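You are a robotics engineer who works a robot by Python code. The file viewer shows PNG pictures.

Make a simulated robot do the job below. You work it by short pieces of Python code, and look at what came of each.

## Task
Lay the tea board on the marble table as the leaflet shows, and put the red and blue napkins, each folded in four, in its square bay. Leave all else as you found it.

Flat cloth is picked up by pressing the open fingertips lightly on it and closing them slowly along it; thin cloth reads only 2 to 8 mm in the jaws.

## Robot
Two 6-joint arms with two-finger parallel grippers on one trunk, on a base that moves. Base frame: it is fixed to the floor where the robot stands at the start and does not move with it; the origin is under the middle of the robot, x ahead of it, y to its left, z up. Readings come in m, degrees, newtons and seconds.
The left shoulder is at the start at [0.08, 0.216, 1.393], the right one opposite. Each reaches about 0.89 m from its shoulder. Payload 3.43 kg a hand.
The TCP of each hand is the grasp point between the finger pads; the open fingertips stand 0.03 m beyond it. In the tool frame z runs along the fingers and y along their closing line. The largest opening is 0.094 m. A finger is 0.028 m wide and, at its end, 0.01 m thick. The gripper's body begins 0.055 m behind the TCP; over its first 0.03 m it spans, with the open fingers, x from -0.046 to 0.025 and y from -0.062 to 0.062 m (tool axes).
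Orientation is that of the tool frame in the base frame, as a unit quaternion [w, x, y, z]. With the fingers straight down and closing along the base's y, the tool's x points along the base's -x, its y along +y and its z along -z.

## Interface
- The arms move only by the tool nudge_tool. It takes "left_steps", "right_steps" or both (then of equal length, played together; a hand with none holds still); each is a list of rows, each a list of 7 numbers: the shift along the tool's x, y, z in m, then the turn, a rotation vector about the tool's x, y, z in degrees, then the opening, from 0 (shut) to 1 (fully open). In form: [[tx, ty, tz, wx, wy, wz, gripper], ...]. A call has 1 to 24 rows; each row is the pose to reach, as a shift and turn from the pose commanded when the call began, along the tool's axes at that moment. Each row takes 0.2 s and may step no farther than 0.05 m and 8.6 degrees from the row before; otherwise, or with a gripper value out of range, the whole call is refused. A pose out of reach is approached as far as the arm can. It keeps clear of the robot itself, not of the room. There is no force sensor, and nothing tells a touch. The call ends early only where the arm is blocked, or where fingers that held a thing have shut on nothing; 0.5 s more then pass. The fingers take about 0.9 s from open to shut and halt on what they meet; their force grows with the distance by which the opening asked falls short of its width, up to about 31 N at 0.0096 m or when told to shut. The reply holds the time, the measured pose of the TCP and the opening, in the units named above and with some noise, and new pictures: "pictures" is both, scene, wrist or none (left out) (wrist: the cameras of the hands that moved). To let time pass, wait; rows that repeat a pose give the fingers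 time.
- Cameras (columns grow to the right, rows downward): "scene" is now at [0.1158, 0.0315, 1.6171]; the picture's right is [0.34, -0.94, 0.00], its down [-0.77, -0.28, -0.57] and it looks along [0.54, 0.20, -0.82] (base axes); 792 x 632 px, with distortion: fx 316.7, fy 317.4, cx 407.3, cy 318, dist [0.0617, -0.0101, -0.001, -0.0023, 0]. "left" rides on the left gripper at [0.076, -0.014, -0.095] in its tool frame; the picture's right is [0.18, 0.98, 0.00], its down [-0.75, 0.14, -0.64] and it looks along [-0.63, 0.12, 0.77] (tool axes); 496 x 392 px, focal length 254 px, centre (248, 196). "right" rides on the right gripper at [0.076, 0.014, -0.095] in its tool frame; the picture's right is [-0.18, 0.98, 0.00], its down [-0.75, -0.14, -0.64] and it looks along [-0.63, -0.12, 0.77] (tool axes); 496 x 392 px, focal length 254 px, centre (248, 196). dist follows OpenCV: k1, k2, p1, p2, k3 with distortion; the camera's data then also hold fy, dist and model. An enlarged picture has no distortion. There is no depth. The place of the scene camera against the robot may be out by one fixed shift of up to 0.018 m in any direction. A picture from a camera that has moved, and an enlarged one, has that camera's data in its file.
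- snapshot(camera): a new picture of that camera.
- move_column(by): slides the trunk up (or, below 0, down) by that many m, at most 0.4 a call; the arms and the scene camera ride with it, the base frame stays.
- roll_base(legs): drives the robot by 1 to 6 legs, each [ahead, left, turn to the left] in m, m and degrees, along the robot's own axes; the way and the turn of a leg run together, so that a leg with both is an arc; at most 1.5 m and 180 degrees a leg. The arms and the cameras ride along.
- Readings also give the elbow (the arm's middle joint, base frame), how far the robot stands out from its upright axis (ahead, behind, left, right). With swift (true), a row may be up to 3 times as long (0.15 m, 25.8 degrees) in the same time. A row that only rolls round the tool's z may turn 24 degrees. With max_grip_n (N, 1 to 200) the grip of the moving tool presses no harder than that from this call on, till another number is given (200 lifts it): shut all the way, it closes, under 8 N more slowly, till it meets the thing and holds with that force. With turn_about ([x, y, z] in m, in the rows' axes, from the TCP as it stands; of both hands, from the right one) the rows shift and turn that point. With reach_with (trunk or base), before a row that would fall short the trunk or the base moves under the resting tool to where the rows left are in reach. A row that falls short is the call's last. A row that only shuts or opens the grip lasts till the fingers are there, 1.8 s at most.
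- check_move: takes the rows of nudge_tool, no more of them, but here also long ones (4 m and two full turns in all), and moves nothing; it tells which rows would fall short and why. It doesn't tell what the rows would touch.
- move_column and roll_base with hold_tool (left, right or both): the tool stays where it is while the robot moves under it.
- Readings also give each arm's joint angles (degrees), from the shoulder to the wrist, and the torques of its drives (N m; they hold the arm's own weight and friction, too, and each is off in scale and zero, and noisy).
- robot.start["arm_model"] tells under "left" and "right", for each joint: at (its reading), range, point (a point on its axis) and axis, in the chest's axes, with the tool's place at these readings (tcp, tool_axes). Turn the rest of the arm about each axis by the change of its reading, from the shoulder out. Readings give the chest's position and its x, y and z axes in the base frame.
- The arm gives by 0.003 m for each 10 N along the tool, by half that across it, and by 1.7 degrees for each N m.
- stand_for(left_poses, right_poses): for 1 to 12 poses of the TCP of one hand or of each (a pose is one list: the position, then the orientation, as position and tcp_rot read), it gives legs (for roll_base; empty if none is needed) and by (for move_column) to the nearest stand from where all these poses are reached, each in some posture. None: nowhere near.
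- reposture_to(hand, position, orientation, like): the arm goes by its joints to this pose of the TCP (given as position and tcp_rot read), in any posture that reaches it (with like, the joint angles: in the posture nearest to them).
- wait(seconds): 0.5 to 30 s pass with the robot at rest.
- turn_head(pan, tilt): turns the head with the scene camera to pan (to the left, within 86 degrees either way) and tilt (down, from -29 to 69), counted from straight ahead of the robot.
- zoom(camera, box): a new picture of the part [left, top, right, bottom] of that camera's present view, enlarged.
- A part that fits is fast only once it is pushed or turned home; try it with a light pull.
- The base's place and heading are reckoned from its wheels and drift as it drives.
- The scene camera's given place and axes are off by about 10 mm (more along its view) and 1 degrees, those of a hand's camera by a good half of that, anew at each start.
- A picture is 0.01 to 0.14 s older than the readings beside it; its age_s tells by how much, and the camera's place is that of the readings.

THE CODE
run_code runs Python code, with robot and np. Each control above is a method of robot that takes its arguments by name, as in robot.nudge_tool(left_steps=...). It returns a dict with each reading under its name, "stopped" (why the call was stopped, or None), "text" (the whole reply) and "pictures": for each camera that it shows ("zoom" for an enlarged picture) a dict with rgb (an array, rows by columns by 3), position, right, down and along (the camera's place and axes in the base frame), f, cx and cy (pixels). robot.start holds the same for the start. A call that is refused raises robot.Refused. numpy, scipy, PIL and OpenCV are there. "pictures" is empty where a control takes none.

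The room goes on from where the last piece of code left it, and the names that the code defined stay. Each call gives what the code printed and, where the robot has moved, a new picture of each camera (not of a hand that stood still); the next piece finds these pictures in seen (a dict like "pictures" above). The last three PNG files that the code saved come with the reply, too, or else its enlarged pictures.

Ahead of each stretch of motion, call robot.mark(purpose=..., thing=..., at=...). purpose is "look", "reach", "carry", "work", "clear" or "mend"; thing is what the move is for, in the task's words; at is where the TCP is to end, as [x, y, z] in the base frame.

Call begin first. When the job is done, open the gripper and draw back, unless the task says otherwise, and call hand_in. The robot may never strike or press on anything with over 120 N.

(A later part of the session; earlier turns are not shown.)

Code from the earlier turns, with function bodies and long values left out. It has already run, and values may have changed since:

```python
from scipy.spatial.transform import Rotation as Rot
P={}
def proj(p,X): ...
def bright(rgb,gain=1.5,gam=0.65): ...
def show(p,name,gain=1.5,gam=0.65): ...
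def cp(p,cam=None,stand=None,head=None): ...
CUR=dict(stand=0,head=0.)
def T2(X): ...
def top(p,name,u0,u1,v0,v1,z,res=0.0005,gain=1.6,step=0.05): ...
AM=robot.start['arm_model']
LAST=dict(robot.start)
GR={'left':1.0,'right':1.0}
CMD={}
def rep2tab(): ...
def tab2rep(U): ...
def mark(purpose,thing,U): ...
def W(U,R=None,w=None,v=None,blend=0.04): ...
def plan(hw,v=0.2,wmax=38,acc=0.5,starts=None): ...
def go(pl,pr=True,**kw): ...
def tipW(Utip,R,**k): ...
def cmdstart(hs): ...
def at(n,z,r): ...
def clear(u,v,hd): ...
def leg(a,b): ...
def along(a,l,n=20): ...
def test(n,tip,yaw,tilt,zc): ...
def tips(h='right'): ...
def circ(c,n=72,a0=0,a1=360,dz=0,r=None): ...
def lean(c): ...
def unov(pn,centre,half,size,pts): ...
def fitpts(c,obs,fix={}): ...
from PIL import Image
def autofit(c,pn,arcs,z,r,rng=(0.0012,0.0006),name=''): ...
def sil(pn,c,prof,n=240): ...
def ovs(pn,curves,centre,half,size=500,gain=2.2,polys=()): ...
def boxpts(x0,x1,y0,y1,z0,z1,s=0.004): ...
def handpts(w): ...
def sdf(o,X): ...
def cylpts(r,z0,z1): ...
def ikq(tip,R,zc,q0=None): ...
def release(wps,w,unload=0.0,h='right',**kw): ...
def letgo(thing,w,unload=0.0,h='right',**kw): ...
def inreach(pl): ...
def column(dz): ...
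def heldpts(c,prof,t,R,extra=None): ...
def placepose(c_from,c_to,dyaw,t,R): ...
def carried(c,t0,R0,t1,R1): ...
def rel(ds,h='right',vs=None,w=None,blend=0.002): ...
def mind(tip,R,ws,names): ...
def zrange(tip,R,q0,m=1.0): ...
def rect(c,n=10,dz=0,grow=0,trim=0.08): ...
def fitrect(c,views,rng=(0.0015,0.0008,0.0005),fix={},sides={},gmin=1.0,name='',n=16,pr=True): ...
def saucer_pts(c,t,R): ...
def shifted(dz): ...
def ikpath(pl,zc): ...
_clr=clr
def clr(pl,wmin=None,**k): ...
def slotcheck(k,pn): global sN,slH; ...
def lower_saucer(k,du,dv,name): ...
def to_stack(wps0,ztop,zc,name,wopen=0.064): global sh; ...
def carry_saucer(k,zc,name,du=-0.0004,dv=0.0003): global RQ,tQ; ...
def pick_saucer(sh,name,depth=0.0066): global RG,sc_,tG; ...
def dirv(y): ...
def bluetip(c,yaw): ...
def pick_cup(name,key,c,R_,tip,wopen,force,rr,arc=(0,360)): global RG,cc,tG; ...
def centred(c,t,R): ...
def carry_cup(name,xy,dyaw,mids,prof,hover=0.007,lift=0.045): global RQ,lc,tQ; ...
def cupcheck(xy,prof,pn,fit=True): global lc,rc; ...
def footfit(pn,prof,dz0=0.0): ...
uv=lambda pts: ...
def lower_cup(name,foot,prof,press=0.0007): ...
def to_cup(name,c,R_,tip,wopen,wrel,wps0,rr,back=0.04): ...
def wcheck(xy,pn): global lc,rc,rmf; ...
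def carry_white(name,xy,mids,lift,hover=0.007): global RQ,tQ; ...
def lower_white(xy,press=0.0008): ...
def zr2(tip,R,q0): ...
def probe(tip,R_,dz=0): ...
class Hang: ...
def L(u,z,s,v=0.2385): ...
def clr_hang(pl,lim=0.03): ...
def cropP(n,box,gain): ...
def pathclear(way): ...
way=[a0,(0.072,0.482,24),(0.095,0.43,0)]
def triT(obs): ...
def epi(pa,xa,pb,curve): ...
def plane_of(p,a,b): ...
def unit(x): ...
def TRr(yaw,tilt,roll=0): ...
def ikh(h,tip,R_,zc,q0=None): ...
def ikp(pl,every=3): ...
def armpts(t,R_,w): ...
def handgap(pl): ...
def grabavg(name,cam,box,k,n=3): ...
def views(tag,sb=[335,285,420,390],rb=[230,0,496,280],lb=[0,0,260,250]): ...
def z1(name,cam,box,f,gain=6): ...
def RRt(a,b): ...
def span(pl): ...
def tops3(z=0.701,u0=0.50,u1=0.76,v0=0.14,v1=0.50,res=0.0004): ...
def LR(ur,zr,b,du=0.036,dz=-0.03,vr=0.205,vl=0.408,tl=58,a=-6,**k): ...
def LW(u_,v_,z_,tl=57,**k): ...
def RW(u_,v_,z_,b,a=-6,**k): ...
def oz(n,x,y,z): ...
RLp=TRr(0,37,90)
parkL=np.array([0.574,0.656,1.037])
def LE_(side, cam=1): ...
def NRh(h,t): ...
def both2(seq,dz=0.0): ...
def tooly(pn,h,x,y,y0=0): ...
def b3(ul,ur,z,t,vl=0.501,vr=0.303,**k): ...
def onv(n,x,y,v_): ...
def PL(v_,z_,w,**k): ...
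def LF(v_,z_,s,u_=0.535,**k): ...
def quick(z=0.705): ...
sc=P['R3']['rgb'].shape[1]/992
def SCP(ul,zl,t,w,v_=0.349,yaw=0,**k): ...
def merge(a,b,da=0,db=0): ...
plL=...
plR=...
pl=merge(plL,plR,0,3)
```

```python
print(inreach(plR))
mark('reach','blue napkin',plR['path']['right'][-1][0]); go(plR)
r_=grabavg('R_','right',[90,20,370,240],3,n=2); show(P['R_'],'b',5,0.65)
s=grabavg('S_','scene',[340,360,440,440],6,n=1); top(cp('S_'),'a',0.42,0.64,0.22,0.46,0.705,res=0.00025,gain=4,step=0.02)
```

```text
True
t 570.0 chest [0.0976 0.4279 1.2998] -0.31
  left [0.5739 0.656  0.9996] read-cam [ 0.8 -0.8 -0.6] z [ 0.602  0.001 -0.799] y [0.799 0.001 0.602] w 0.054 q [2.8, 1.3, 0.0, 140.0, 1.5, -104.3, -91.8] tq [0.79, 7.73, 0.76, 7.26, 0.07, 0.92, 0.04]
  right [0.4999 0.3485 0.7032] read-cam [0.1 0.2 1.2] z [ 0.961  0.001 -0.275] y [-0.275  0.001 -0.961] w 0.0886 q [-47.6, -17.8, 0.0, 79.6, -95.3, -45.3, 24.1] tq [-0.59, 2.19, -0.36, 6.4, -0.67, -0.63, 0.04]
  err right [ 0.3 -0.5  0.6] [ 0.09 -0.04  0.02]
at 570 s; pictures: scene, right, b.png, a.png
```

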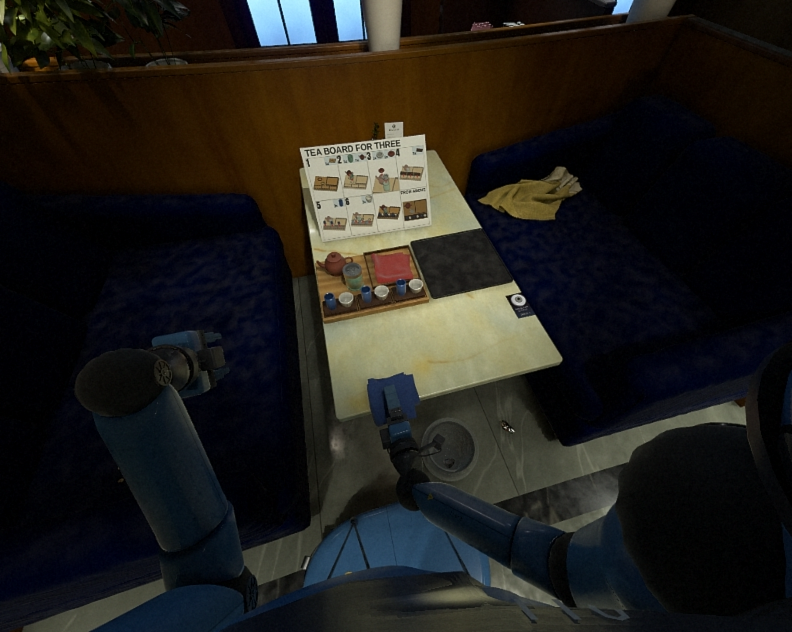

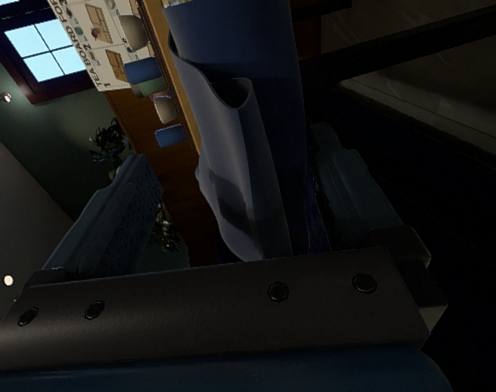

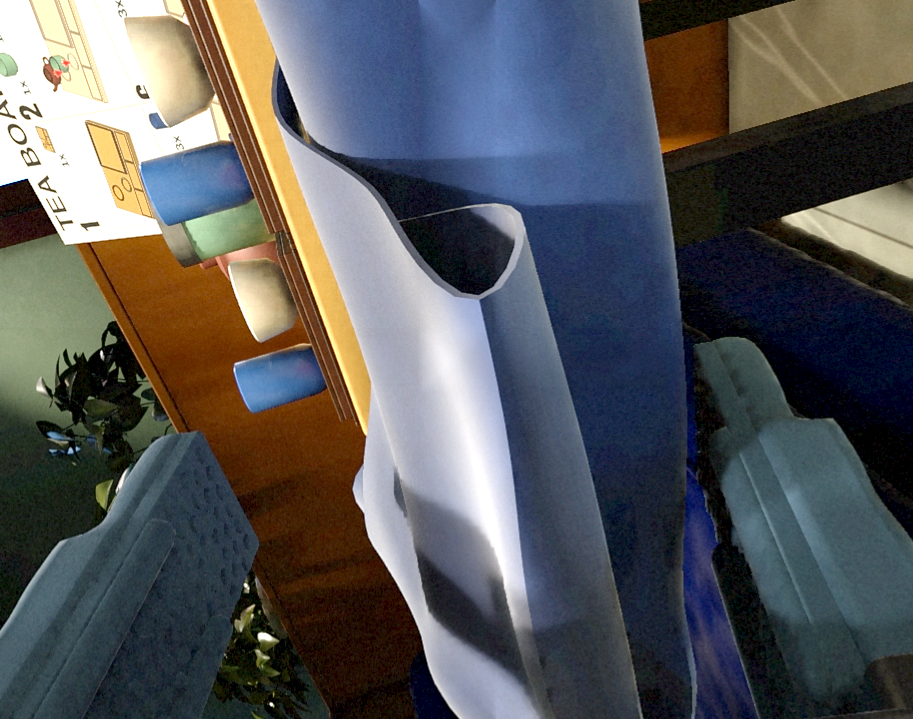

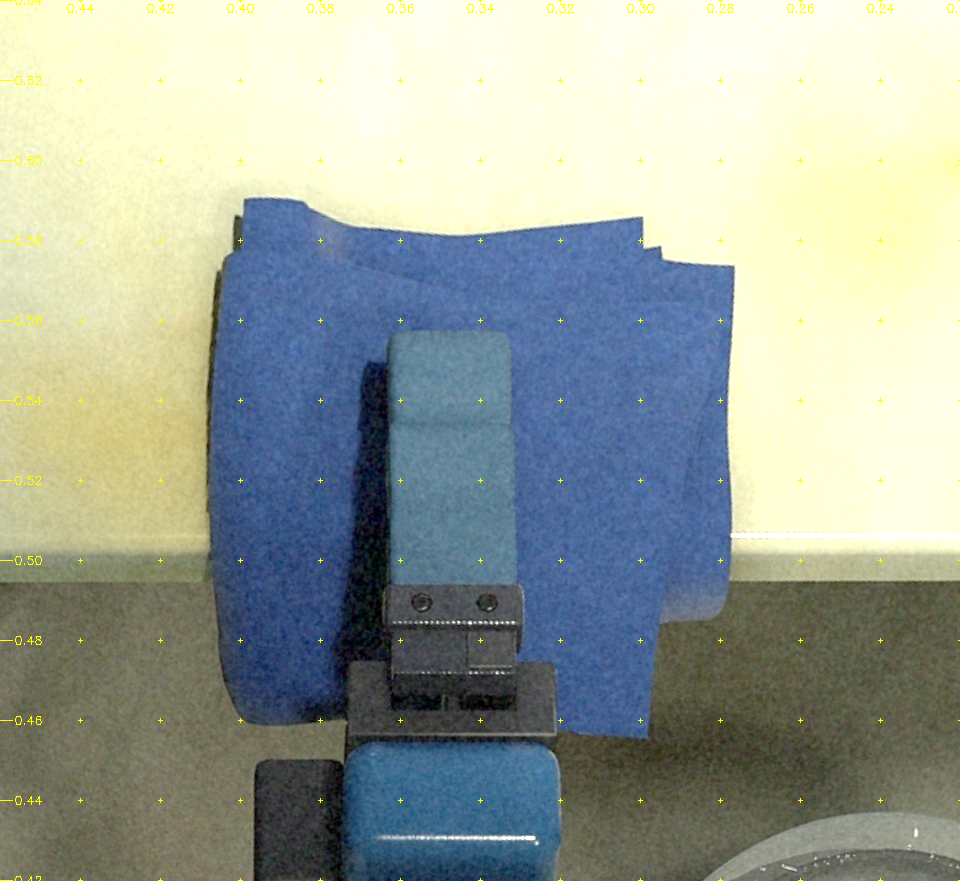

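```python
curve=[(x*0.5,y*0.5) for x,y in [(388,320),(410,380),(430,440),(452,510),(463,570),(485,650),(493,705)]]
for xa in [(640,20),(663,150),(680,280),(686,430),(683,560),(695,690)]: print(xa,epi('R_',xa,'R3',curve), onv('R_',*xa,0.335),onv('R_',*xa,0.363))
print(triT([('R_',482,297),('R3',368*.5,498*.5)]))
print('finger',onv('R_',696,345,0.3353),onv('R_',200,433,0.3353))
# slab edge check from this picture
for u_,z_ in ((0.505,0.6987),(0.505,0.675)): print([proj(cp('R_'),tab2rep([u_,v_,z_])) for v_ in (0.28,0.335,0.363)] if 'proj' in globals() else None)
```

```text
(640, 20) (array([0.505 , 0.2862, 0.6622]), 0.0, array([200., 176.])) [0.8816 0.335  0.5024] [1.0977 0.363  0.4107]
(663, 150) (array([0.4906, 0.2967, 0.6666]), 0.0, array([210., 206.])) [0.6305 0.335  0.6044] [0.7328 0.363  0.559 ]
(680, 280) (array([0.482 , 0.3079, 0.6693]), 0.0, array([219., 232.])) [0.5422 0.335  0.6416] [0.6045 0.363  0.6129]
(686, 430) (array([0.4844, 0.3292, 0.6682]), 0.0001, array([227., 261.])) [0.4927 0.335  0.6644] [0.5325 0.363  0.6462]
(683, 560) (array([0.4885, 0.3558, 0.6679]), 0.0001, array([233., 292.])) [0.4675 0.335  0.6771] [0.4959 0.363  0.6646]
(695, 690) (array([0.4711, 0.3648, 0.6748]), 0.0001, array([242., 322.])) [0.4495 0.335  0.6845] [0.4698 0.363  0.6754]
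(array([0.4654, 0.2968, 0.6943]), [0.0, 0.0])
finger [0.5161 0.3353 0.6512] [0.5408 0.3353 0.7385]
[array([[326.3105,  66.144 ]]), array([[445.0602, 466.78  ]]), array([[482.3341, 592.5342]])]
[array([[524.2683,  13.3154]]), array([[584.1459, 421.8553]]), array([[603.1248, 551.3472]])]
at 570 s; pictures: none, as the robot has not moved
```

```python
Rg=CMD['right'][1]; up=-Rg[:,1]
def lowp(ul,zl,w,v_=0.349): return (np.array([ul,v_,zl])+up*w/2-0.03*Rg[:,2],Rg,w)
seq=[(0.516,0.656,0.09),(0.515,0.6605,0.09),(0.510,0.6635,0.09),(0.505,0.666,0.09),(0.5005,0.6695,0.088),(0.499,0.674,0.081),(0.4985,0.6785,0.073),(0.4985,0.683,0.065),(0.4985,0.6875,0.057),(0.4985,0.692,0.049),(0.499,0.696,0.041),(0.499,0.6995,0.033),(0.4995,0.7025,0.026),(0.500,0.705,0.019),(0.500,0.707,0.013),(0.500,0.7095,0.006),(0.500,0.7115,0.0),(0.500,0.7115,0.0)]
pl=dict(start={'right':(*CMD['right'],GR['right']*0.094)},path={'right':[lowp(*x) for x in seq]})
print(inreach(pl)); _clr(pl)
mark('reach','blue napkin',pl['path']['right'][-1][0]); go(pl)
r_=grabavg('R_','right',[90,20,370,240],3,n=2); show(P['R_'],'b',5,0.65)
s=grabavg('S_','scene',[340,360,440,440],6,n=1); top(cp('S_'),'a',0.42,0.64,0.22,0.46,0.705,res=0.00025,gain=4,step=0.02)
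```

```text
True
  clear: [('table', 'fp', 6.0, 11.25), ('table', 'fm', 13.7, 17.0)]
t 574.3 chest [0.0975 0.4278 1.2998] -0.31
  left [0.5739 0.6559 0.9997] read-cam [ 0.7 -0.8 -0.6] z [ 0.602  0.001 -0.798] y [0.798 0.001 0.602] w 0.054 q [2.8, 1.3, 0.0, 140.0, 1.5, -104.2, -91.8] tq [1.1, 7.97, 0.87, 7.54, 0.05, 0.89, 0.07]
  right [0.4707 0.348  0.7199] read-cam [0.2 0.3 1.2] z [ 0.96   0.001 -0.279] y [-0.279  0.002 -0.96 ] w 0.0065 q [-54.8, -22.0, 0.0, 86.2, -89.3, -51.5, 20.4] tq [0.1, 0.98, -0.28, 6.2, -0.83, -0.45, 0.04]
  err right [-0.5 -1.   0.1] [ 0.14  0.23 -0.01]
at 574 s; pictures: scene, right, b.png, a.png
```

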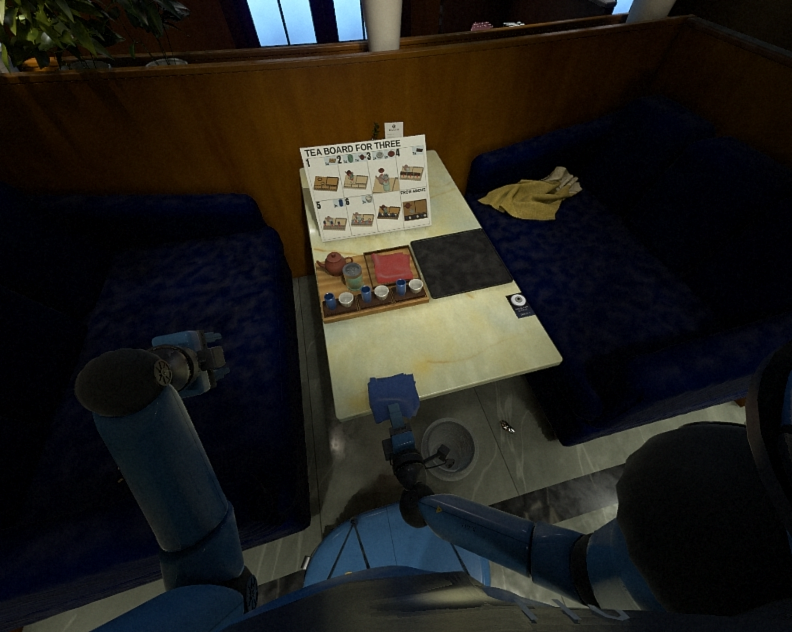

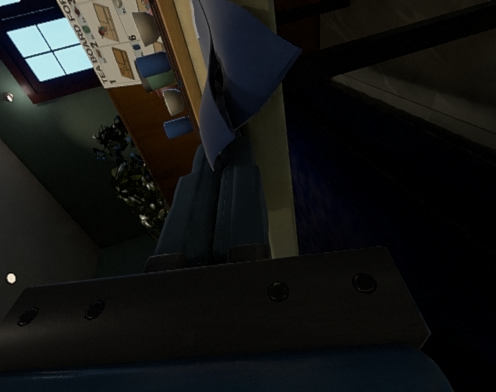

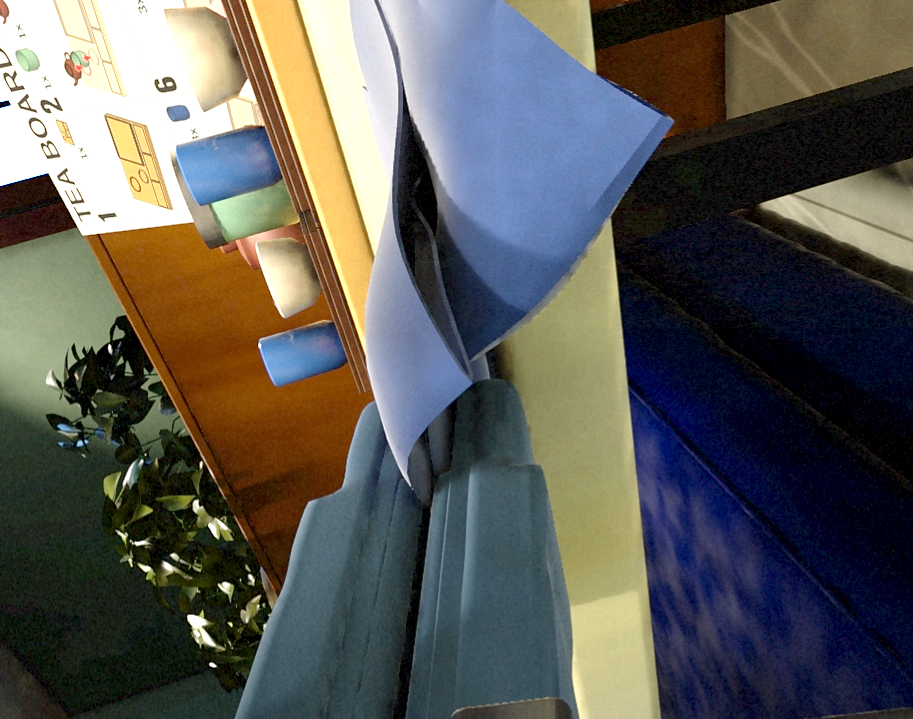

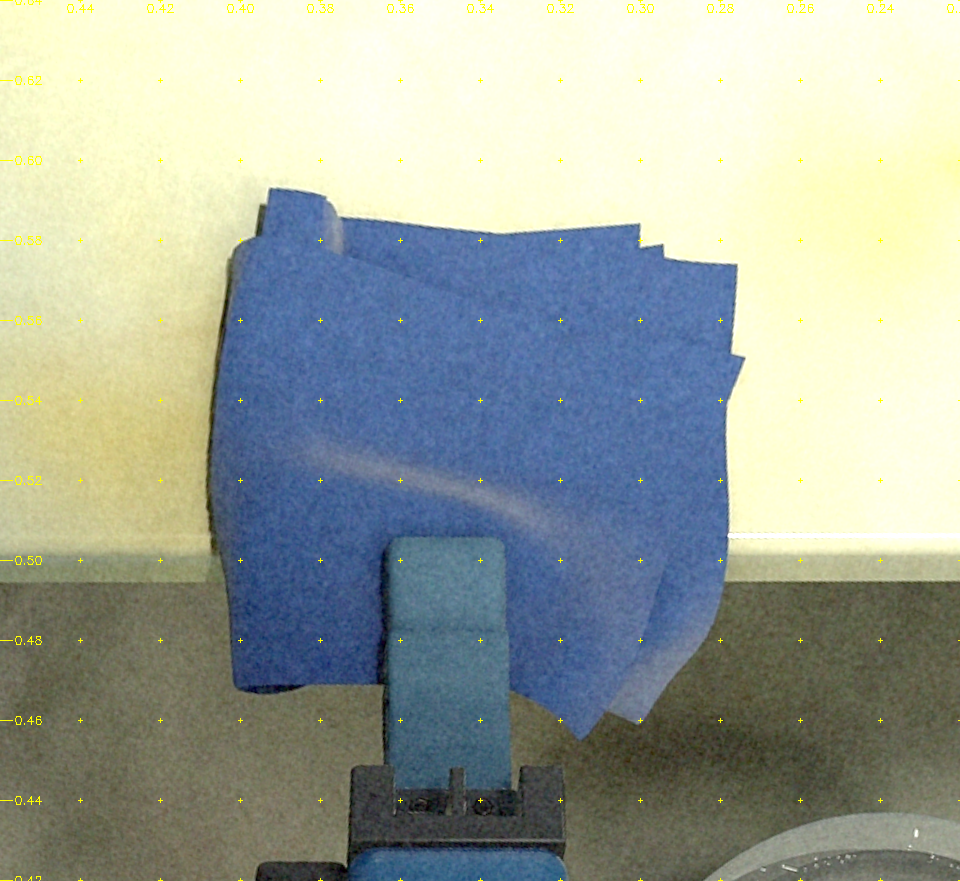

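```python
ps=[dict(robot.zoom(camera='right',box=[185,115,275,186])['pictures']['zoom']) for i in range(10)]
p=ps[0]; p['rgb']=np.mean([q['rgb'].astype(float) for q in ps],0); p.update(cam='right',stand=4,head=CUR['head']); P['RZ']=p
Image.fromarray(bright(p['rgb'],7,0.6)).resize((992,784),Image.BICUBIC).save('a.png')
ps=[dict(robot.zoom(camera='left',box=[30,180,130,259])['pictures']['zoom']) for i in range(10)]
p=ps[0]; p['rgb']=np.mean([q['rgb'].astype(float) for q in ps],0)
Image.fromarray(bright(p['rgb'],5,0.6)).resize((992,784),Image.BICUBIC).save('b.png')
r_=grabavg('R_','right',[130,0,330,180],4,n=2); show(P['R_'],'c',5,0.65)
```

```text
at 574 s; pictures: a.png, b.png, c.png
```

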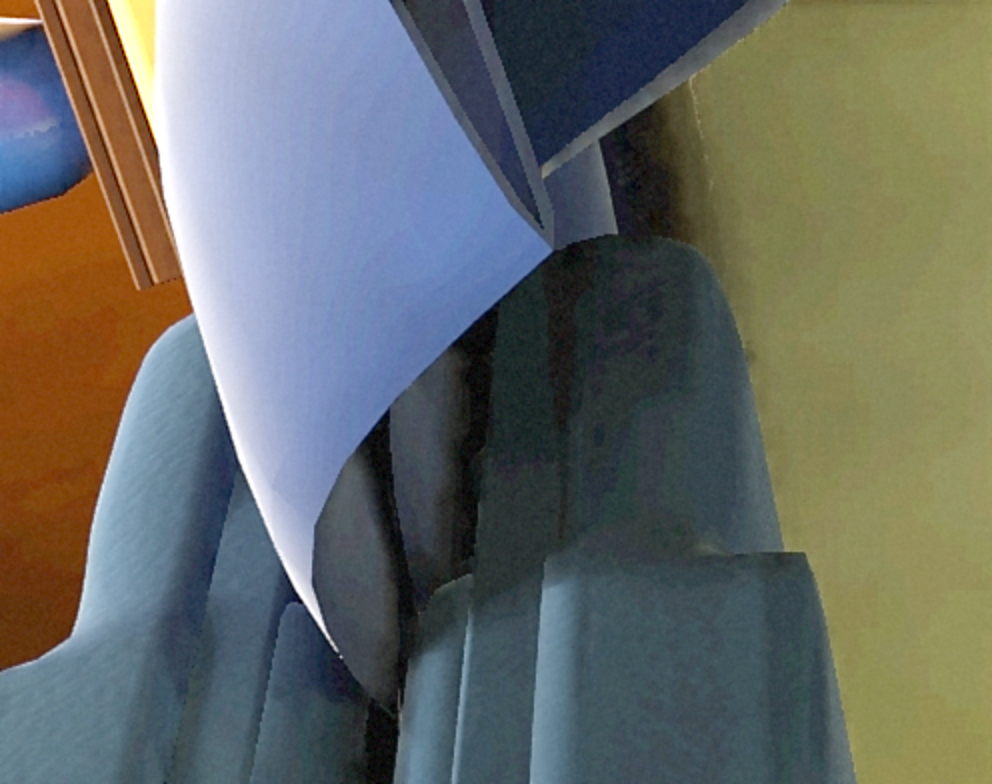

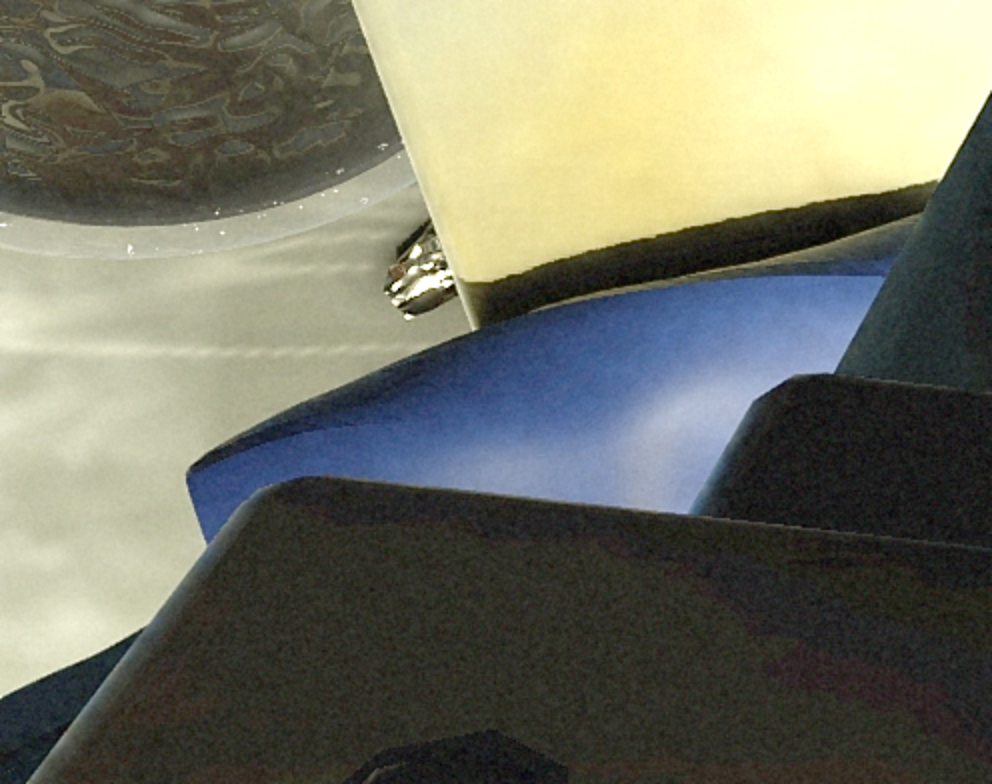

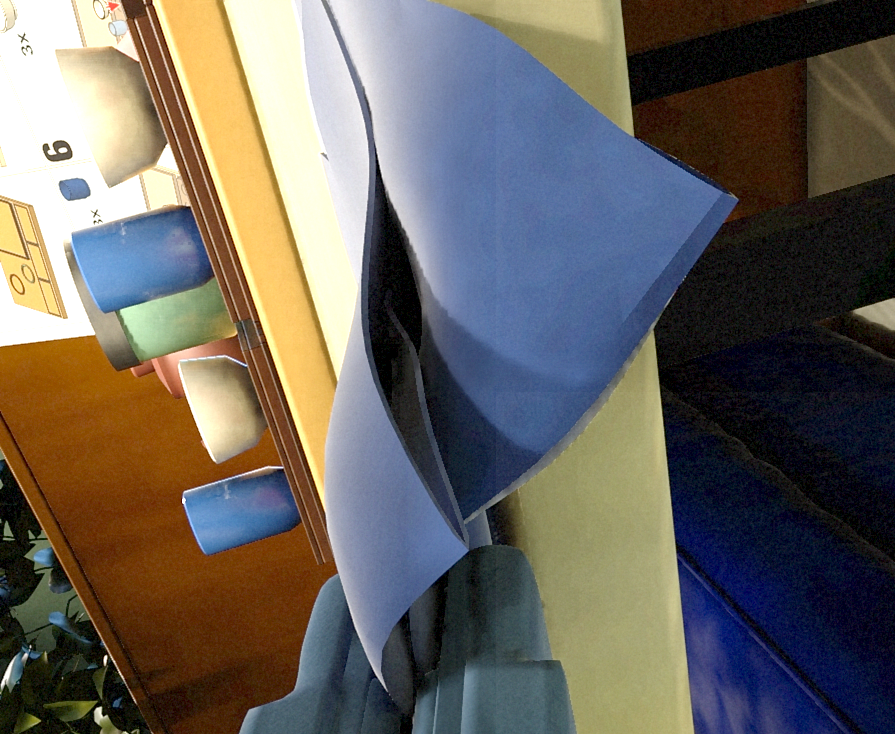

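```python
print(AM['right'].keys())
for k in ('point','range','at'): print(k,np.array(AM['right'][k]).round(3).tolist())
q0=np.array(LAST['right_joint angles'])
for zc in (1.30,1.20,1.10,1.0):
    print(zc)
    for (u_,z_,b) in [(1.04,0.85,32),(1.04,0.85,45),(1.04,0.85,55),(0.975,0.81,40),(0.94,0.75,20),(0.94,0.75,30)]:
        q,e,el=ikh('right',[u_,0.243,z_],RRt(0,b),zc,[-10,-10,0,40,-90,-50,20]); print('   ',u_,z_,b,q.round(0).tolist(),e,el)
print(way if 'way' in globals() else None)
```

```text
dict_keys(['at', 'range', 'point', 'axis', 'slides', 'tcp', 'tool_axes'])
point [[0.08, -0.216, 0.102], [0.08, -0.216, 0.0], [0.117, -0.202, -0.101], [0.237, -0.157, -0.323], [0.338, -0.119, -0.324], [0.529, -0.048, -0.25], [0.529, -0.048, -0.32]]
range [[-107.0, 107.0], [-66.0, 124.0], [0.0, 0.0], [2.0, 147.0], [-164.0, 164.0], [-115.0, 115.0], [-172.0, 172.0]]
at [-20.45, 21.58, 0.0, 88.2, 0.02, -109.79, 20.43]
1.3
    1.04 0.85 32 [-3.0, 63.0, 0.0, 13.0, -2.0, -33.0, -87.0] 0.0853 [0.516 0.226 1.17 ]
    1.04 0.85 45 [-3.0, 61.0, 0.0, 13.0, -3.0, -23.0, -85.0] 0.0662 [0.51  0.226 1.155]
    1.04 0.85 55 [-3.0, 58.0, 0.0, 13.0, -6.0, -14.0, -82.0] 0.0578 [0.504 0.227 1.142]
    0.975 0.81 40 [-3.0, 58.0, 0.0, 13.0, -3.0, -27.0, -85.0] 0.0325 [0.502 0.227 1.138]
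    0.94 0.75 20 [-3.0, 57.0, 0.0, 13.0, -1.0, -40.0, -87.0] 0.0635 [0.499 0.227 1.131]
    0.94 0.75 30 [-3.0, 55.0, 0.0, 13.0, -2.0, -32.0, -86.0] 0.045 [0.493 0.227 1.121]
1.2
    1.04 0.85 32 [-3.0, 71.0, 0.0, 13.0, -1.0, -43.0, -87.0] 0.0591 [0.53  0.227 1.116]
    1.04 0.85 45 [-3.0, 68.0, 0.0, 13.0, -3.0, -32.0, -86.0] 0.0345 [0.526 0.227 1.101]
    1.04 0.85 55 [-3.0, 66.0, 0.0, 13.0, -5.0, -22.0, -84.0] 0.0209 [0.522 0.228 1.086]
    0.975 0.81 40 [-3.0, 62.0, 0.0, 22.0, -2.0, -44.0, -86.0] 0.0 [0.513 0.228 1.062]
    0.94 0.75 20 [-3.0, 65.0, 0.0, 13.0, -1.0, -52.0, -87.0] 0.0299 [0.519 0.228 1.079]
    0.94 0.75 30 [-3.0, 63.0, 0.0, 13.0, -2.0, -44.0, -86.0] 0.0072 [0.515 0.228 1.069]
1.1
    1.04 0.85 32 [-3.0, 79.0, 0.0, 13.0, -1.0, -52.0, -87.0] 0.0456 [0.538 0.227 1.066]
    1.04 0.85 45 [-3.0, 77.0, 0.0, 13.0, -2.0, -42.0, -86.0] 0.0166 [0.537 0.228 1.053]
    1.04 0.85 55 [-3.0, 70.0, 0.0, 21.0, -4.0, -37.0, -86.0] 0.0 [0.529 0.229 1.013]
    0.975 0.81 40 [-3.0, 60.0, 0.0, 44.0, -2.0, -64.0, -87.0] 0.0 [0.507 0.228 0.949]
    0.94 0.75 20 [-3.0, 73.0, 0.0, 13.0, -1.0, -64.0, -87.0] 0.0093 [0.533 0.228 1.031]
    0.94 0.75 30 [-3.0, 58.0, 0.0, 41.0, -1.0, -69.0, -87.0] 0.0 [0.503 0.228 0.941]
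1.0
    1.04 0.85 32 [-3.0, 87.0, 0.0, 13.0, -1.0, -59.0, -88.0] 0.0437 [0.54  0.227 1.017]
    1.04 0.85 45 [-3.0, 85.0, 0.0, 13.0, -2.0, -51.0, -87.0] 0.0118 [0.54  0.228 1.006]
    1.04 0.85 55 [-3.0, 73.0, 0.0, 34.0, -3.0, -52.0, -87.0] 0.0 [0.533 0.229 0.929]
    0.975 0.81 40 [-3.0, 66.0, 0.0, 50.0, -2.0, -76.0, -88.0] 0.0 [0.522 0.229 0.886]
    0.94 0.75 20 [-3.0, 82.0, 0.0, 13.0, -1.0, -74.0, -87.0] 0.0006 [0.54  0.229 0.984]
    0.94 0.75 30 [-3.0, 63.0, 0.0, 49.0, -1.0, -82.0, -87.0] 0.0 [0.515 0.228 0.867]
[(0.1765, 0.4689, 46.13), (0.072, 0.482, 24), (0.095, 0.43, 0)]
at 574 s; pictures: none, as the robot has not moved
```

```python
def RB(b,yaw=0): return TRr(yaw,b,-90)
plU=plan({'right':[tipW([0.502,0.349,0.728],RB(72),v=0.05,blend=0.008),tipW([0.518,0.349,0.765],RB(63),v=0.07,blend=0.02),tipW([0.555,0.348,0.812],RB(52),v=0.08,blend=0.03),tipW([0.62,0.325,0.865],RB(45),v=0.11,blend=0.04),tipW([0.74,0.27,0.905],RB(42),v=0.14)]},v=0.1,wmax=25,acc=0.3,starts=cmdstart(['right']))
print(inreach(plU)); ikp(plU); _clr([(t,R_,0.0065) for t,R_,w in plU['path']['right']]); handgap(plU)
for zc in (1.3,1.2,1.12,1.05,1.0):
    print(zc,ikh('right',[0.74,0.27,0.905],RB(42),zc,[-10,-10,0,80,0,-50,-80]))
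for c in [(0.0975,0.4278,-0.3),(0.0975,0.4278,5),(0.0975,0.4278,10),(0.0975,0.44,10),(0.11,0.45,10),(0.1,0.46,15)]: print(c,np.round(clear(*c),3))
def poseB(tip,R_):
    A,b=rep2tab(); Rr=A.T@R_; q=Rot.from_matrix(Rr).as_quat(); return [float(x) for x in np.r_[tab2rep(np.array(tip)-0.03*R_[:,2]),q[3],q[:3]]]
for ps in ([([1.02,0.243,0.85],50),([0.975,0.243,0.81],40),([0.94,0.243,0.75],25)],[([1.02,0.243,0.85],45),([0.94,0.243,0.75],22)],[([1.03,0.243,0.85],32),([0.94,0.243,0.75],20)]):
    print(robot.stand_for(right_poses=[poseB(t,RB(b)) for t,b in ps])['text'])
print(LAST['left_elbow'],LAST['right_elbow'])
```

```text
True
  right 21 rows; worst e 0.0 max step [3, 4, 0, 5, 8, 4, 9] min|J6| 47.0 end [-8, 13, 0, 107, -5, -78, -83] J7 -83.0 20.4 J5 -89.3 -5.0
  clear: [('table', 'fp', 9.5, 0.0)]
  hands gap (0.225, 10)
1.3 (array([ -8.,  13.,   0., 107.,  -5., -78., -83.]), 0.0, array([0.291, 0.229, 0.955]))
1.2 (array([ -8.,  21.,   0., 115.,  -5., -95., -84.]), 0.0, array([0.339, 0.236, 0.875]))
1.12 (array([  -8.,   30.,    0.,  119.,   -6., -107.,  -86.]), 0.0, array([0.389, 0.243, 0.826]))
1.05 (array([  -8.,   39.,    0.,  119.,   -6., -115.,  -87.]), 0.006, array([0.431, 0.249, 0.792]))
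1.0 (array([  -9.,   44.,    0.,  119.,   -7., -115.,  -87.]), 0.0248, array([0.45 , 0.253, 0.763]))
(0.0975, 0.4278, -0.3) [0.036 0.058]
(0.0975, 0.4278, 5) [0.031 0.065]
(0.0975, 0.4278, 10) [0.02  0.071]
(0.0975, 0.44, 10) [0.022 0.065]
(0.11, 0.45, 10) [0.012 0.049]
(0.1, 0.46, 15) [0.014 0.062]
legs: [[0.0, 0.0, 60.0]]
by: -0.2
legs: [[0.0, 0.0, 60.0]]
by: -0.3
legs: [[0.0, -0.075, 0.0], [0.0, 0.0, 60.0]]
by: -0.3
[0.116, 0.676, 0.939] [0.097, 0.15, 0.95]
at 574 s; pictures: scene
```

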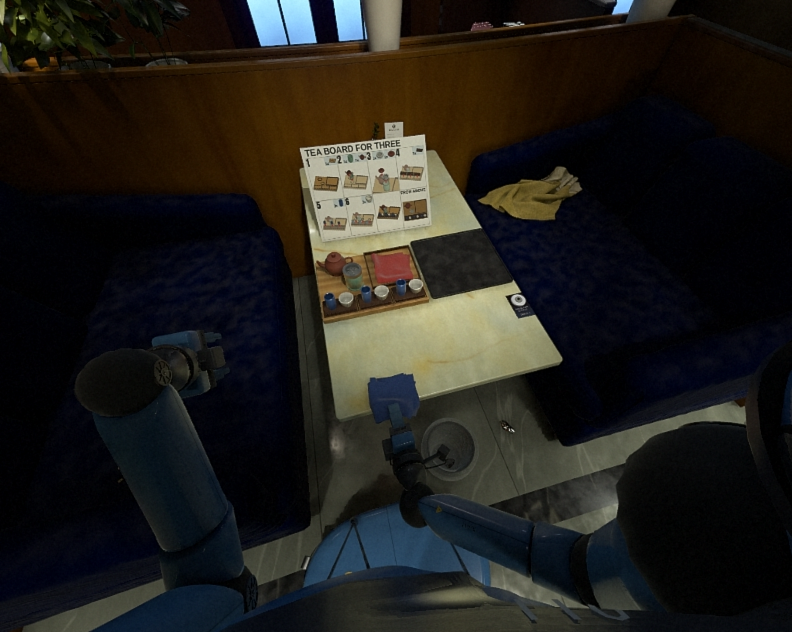

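```python
mark('carry','blue napkin',plU['path']['right'][-1][0]); go(plU)
z1('R_','right',[100,60,440,329],'b',5); z1('L_','left',[60,100,380,353],'c',4)
s=grabavg('S_','scene',[370,270,470,380],6,n=1); show(P['S_'],'a',4,0.65)
```

```text
t 578.9 chest [0.0977 0.4278 1.2998] -0.31
  left [0.574  0.656  0.9996] read-cam [ 0.7 -0.9 -0.6] z [ 0.602  0.001 -0.799] y [0.799 0.001 0.602] w 0.054 q [2.8, 1.3, 0.0, 140.0, 1.5, -104.2, -91.8] tq [0.82, 7.82, 0.74, 7.17, 0.07, 0.87, 0.11]
  right [0.7196 0.2697 0.9278] read-cam [0.5 0.1 1.3] z [ 0.674  0.001 -0.739] y [-0.739 -0.    -0.674] w 0.0065 q [-8.5, 12.8, 0.0, 107.2, -5.7, -77.9, -82.8] tq [-0.26, 13.45, -0.38, 7.07, -0.14, 0.68, 0.07]
  err right [-0.3 -0.3  0.5] [ 0.02 -0.35  0.05]
at 579 s; pictures: scene, right, b.png, c.png, a.png
```

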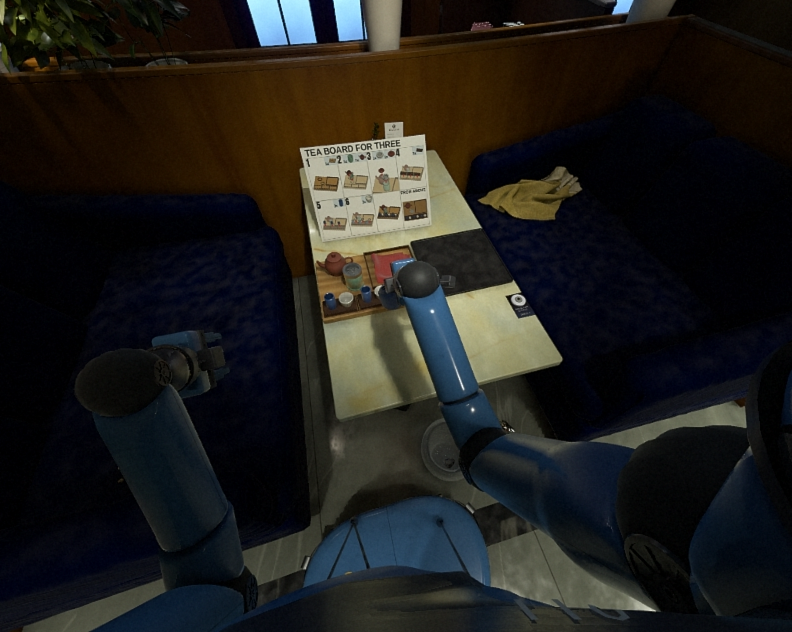

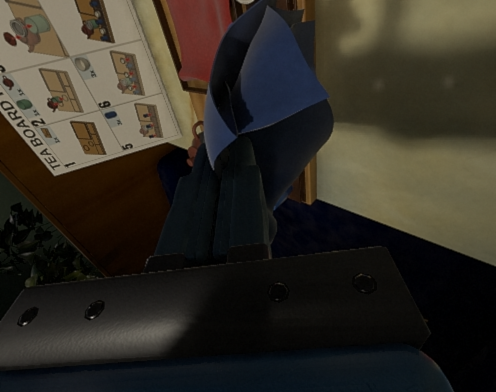

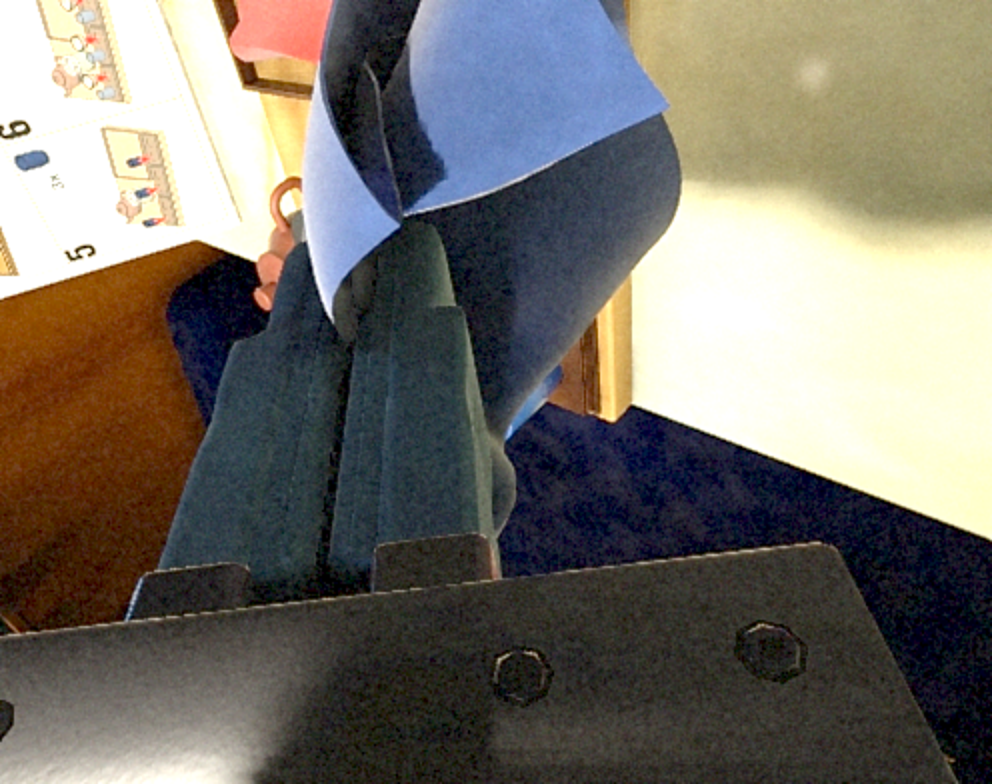

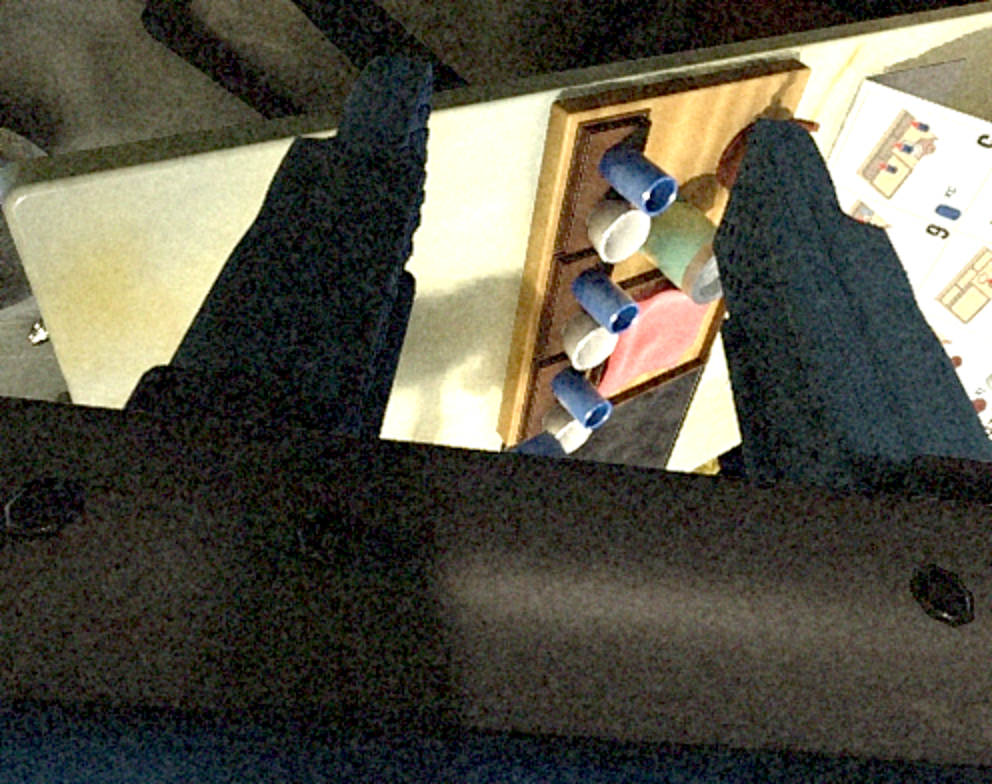

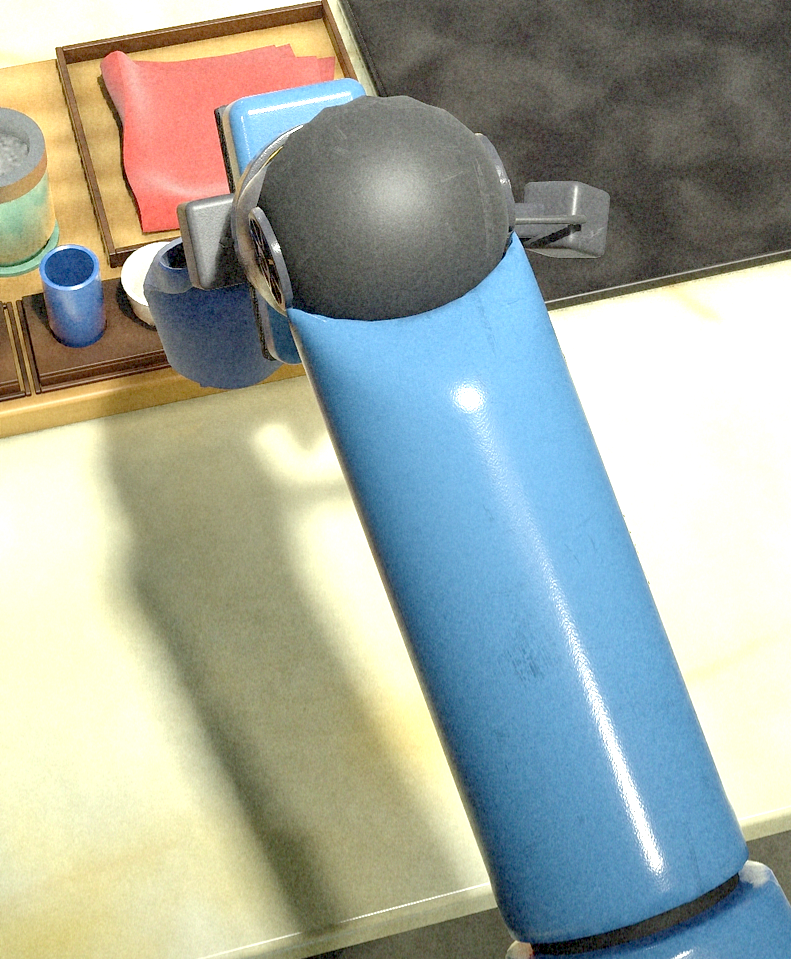

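```python
r_=grabavg('R_','right',[150,0,370,250],4,n=4); show(P['R_'],'b',7,0.6)
ps=[dict(robot.zoom(camera='scene',box=[368,272,412,316])['pictures']['zoom']) for i in range(6)]
p=ps[0]; p['rgb']=np.mean([q['rgb'].astype(float) for q in ps],0); p.update(cam='scene',stand=4,head=CUR['head']); P['SZ']=p; show(p,'a',5,0.65)
ps=[dict(robot.zoom(camera='left',box=[200,205,280,268])['pictures']['zoom']) for i in range(8)]
p=ps[0]; p['rgb']=np.mean([q['rgb'].astype(float) for q in ps],0); p.update(cam='left',stand=4,head=CUR['head']); P['LZ']=p
Image.fromarray(bright(p['rgb'],5,0.6)).resize((992,784),Image.BICUBIC).save('c.png'); print(P['SZ']['rgb'].shape,P['R_']['rgb'].shape)
```

```text
(632, 792, 3) (1027, 935, 3)
at 579 s; pictures: b.png, a.png, c.png
```

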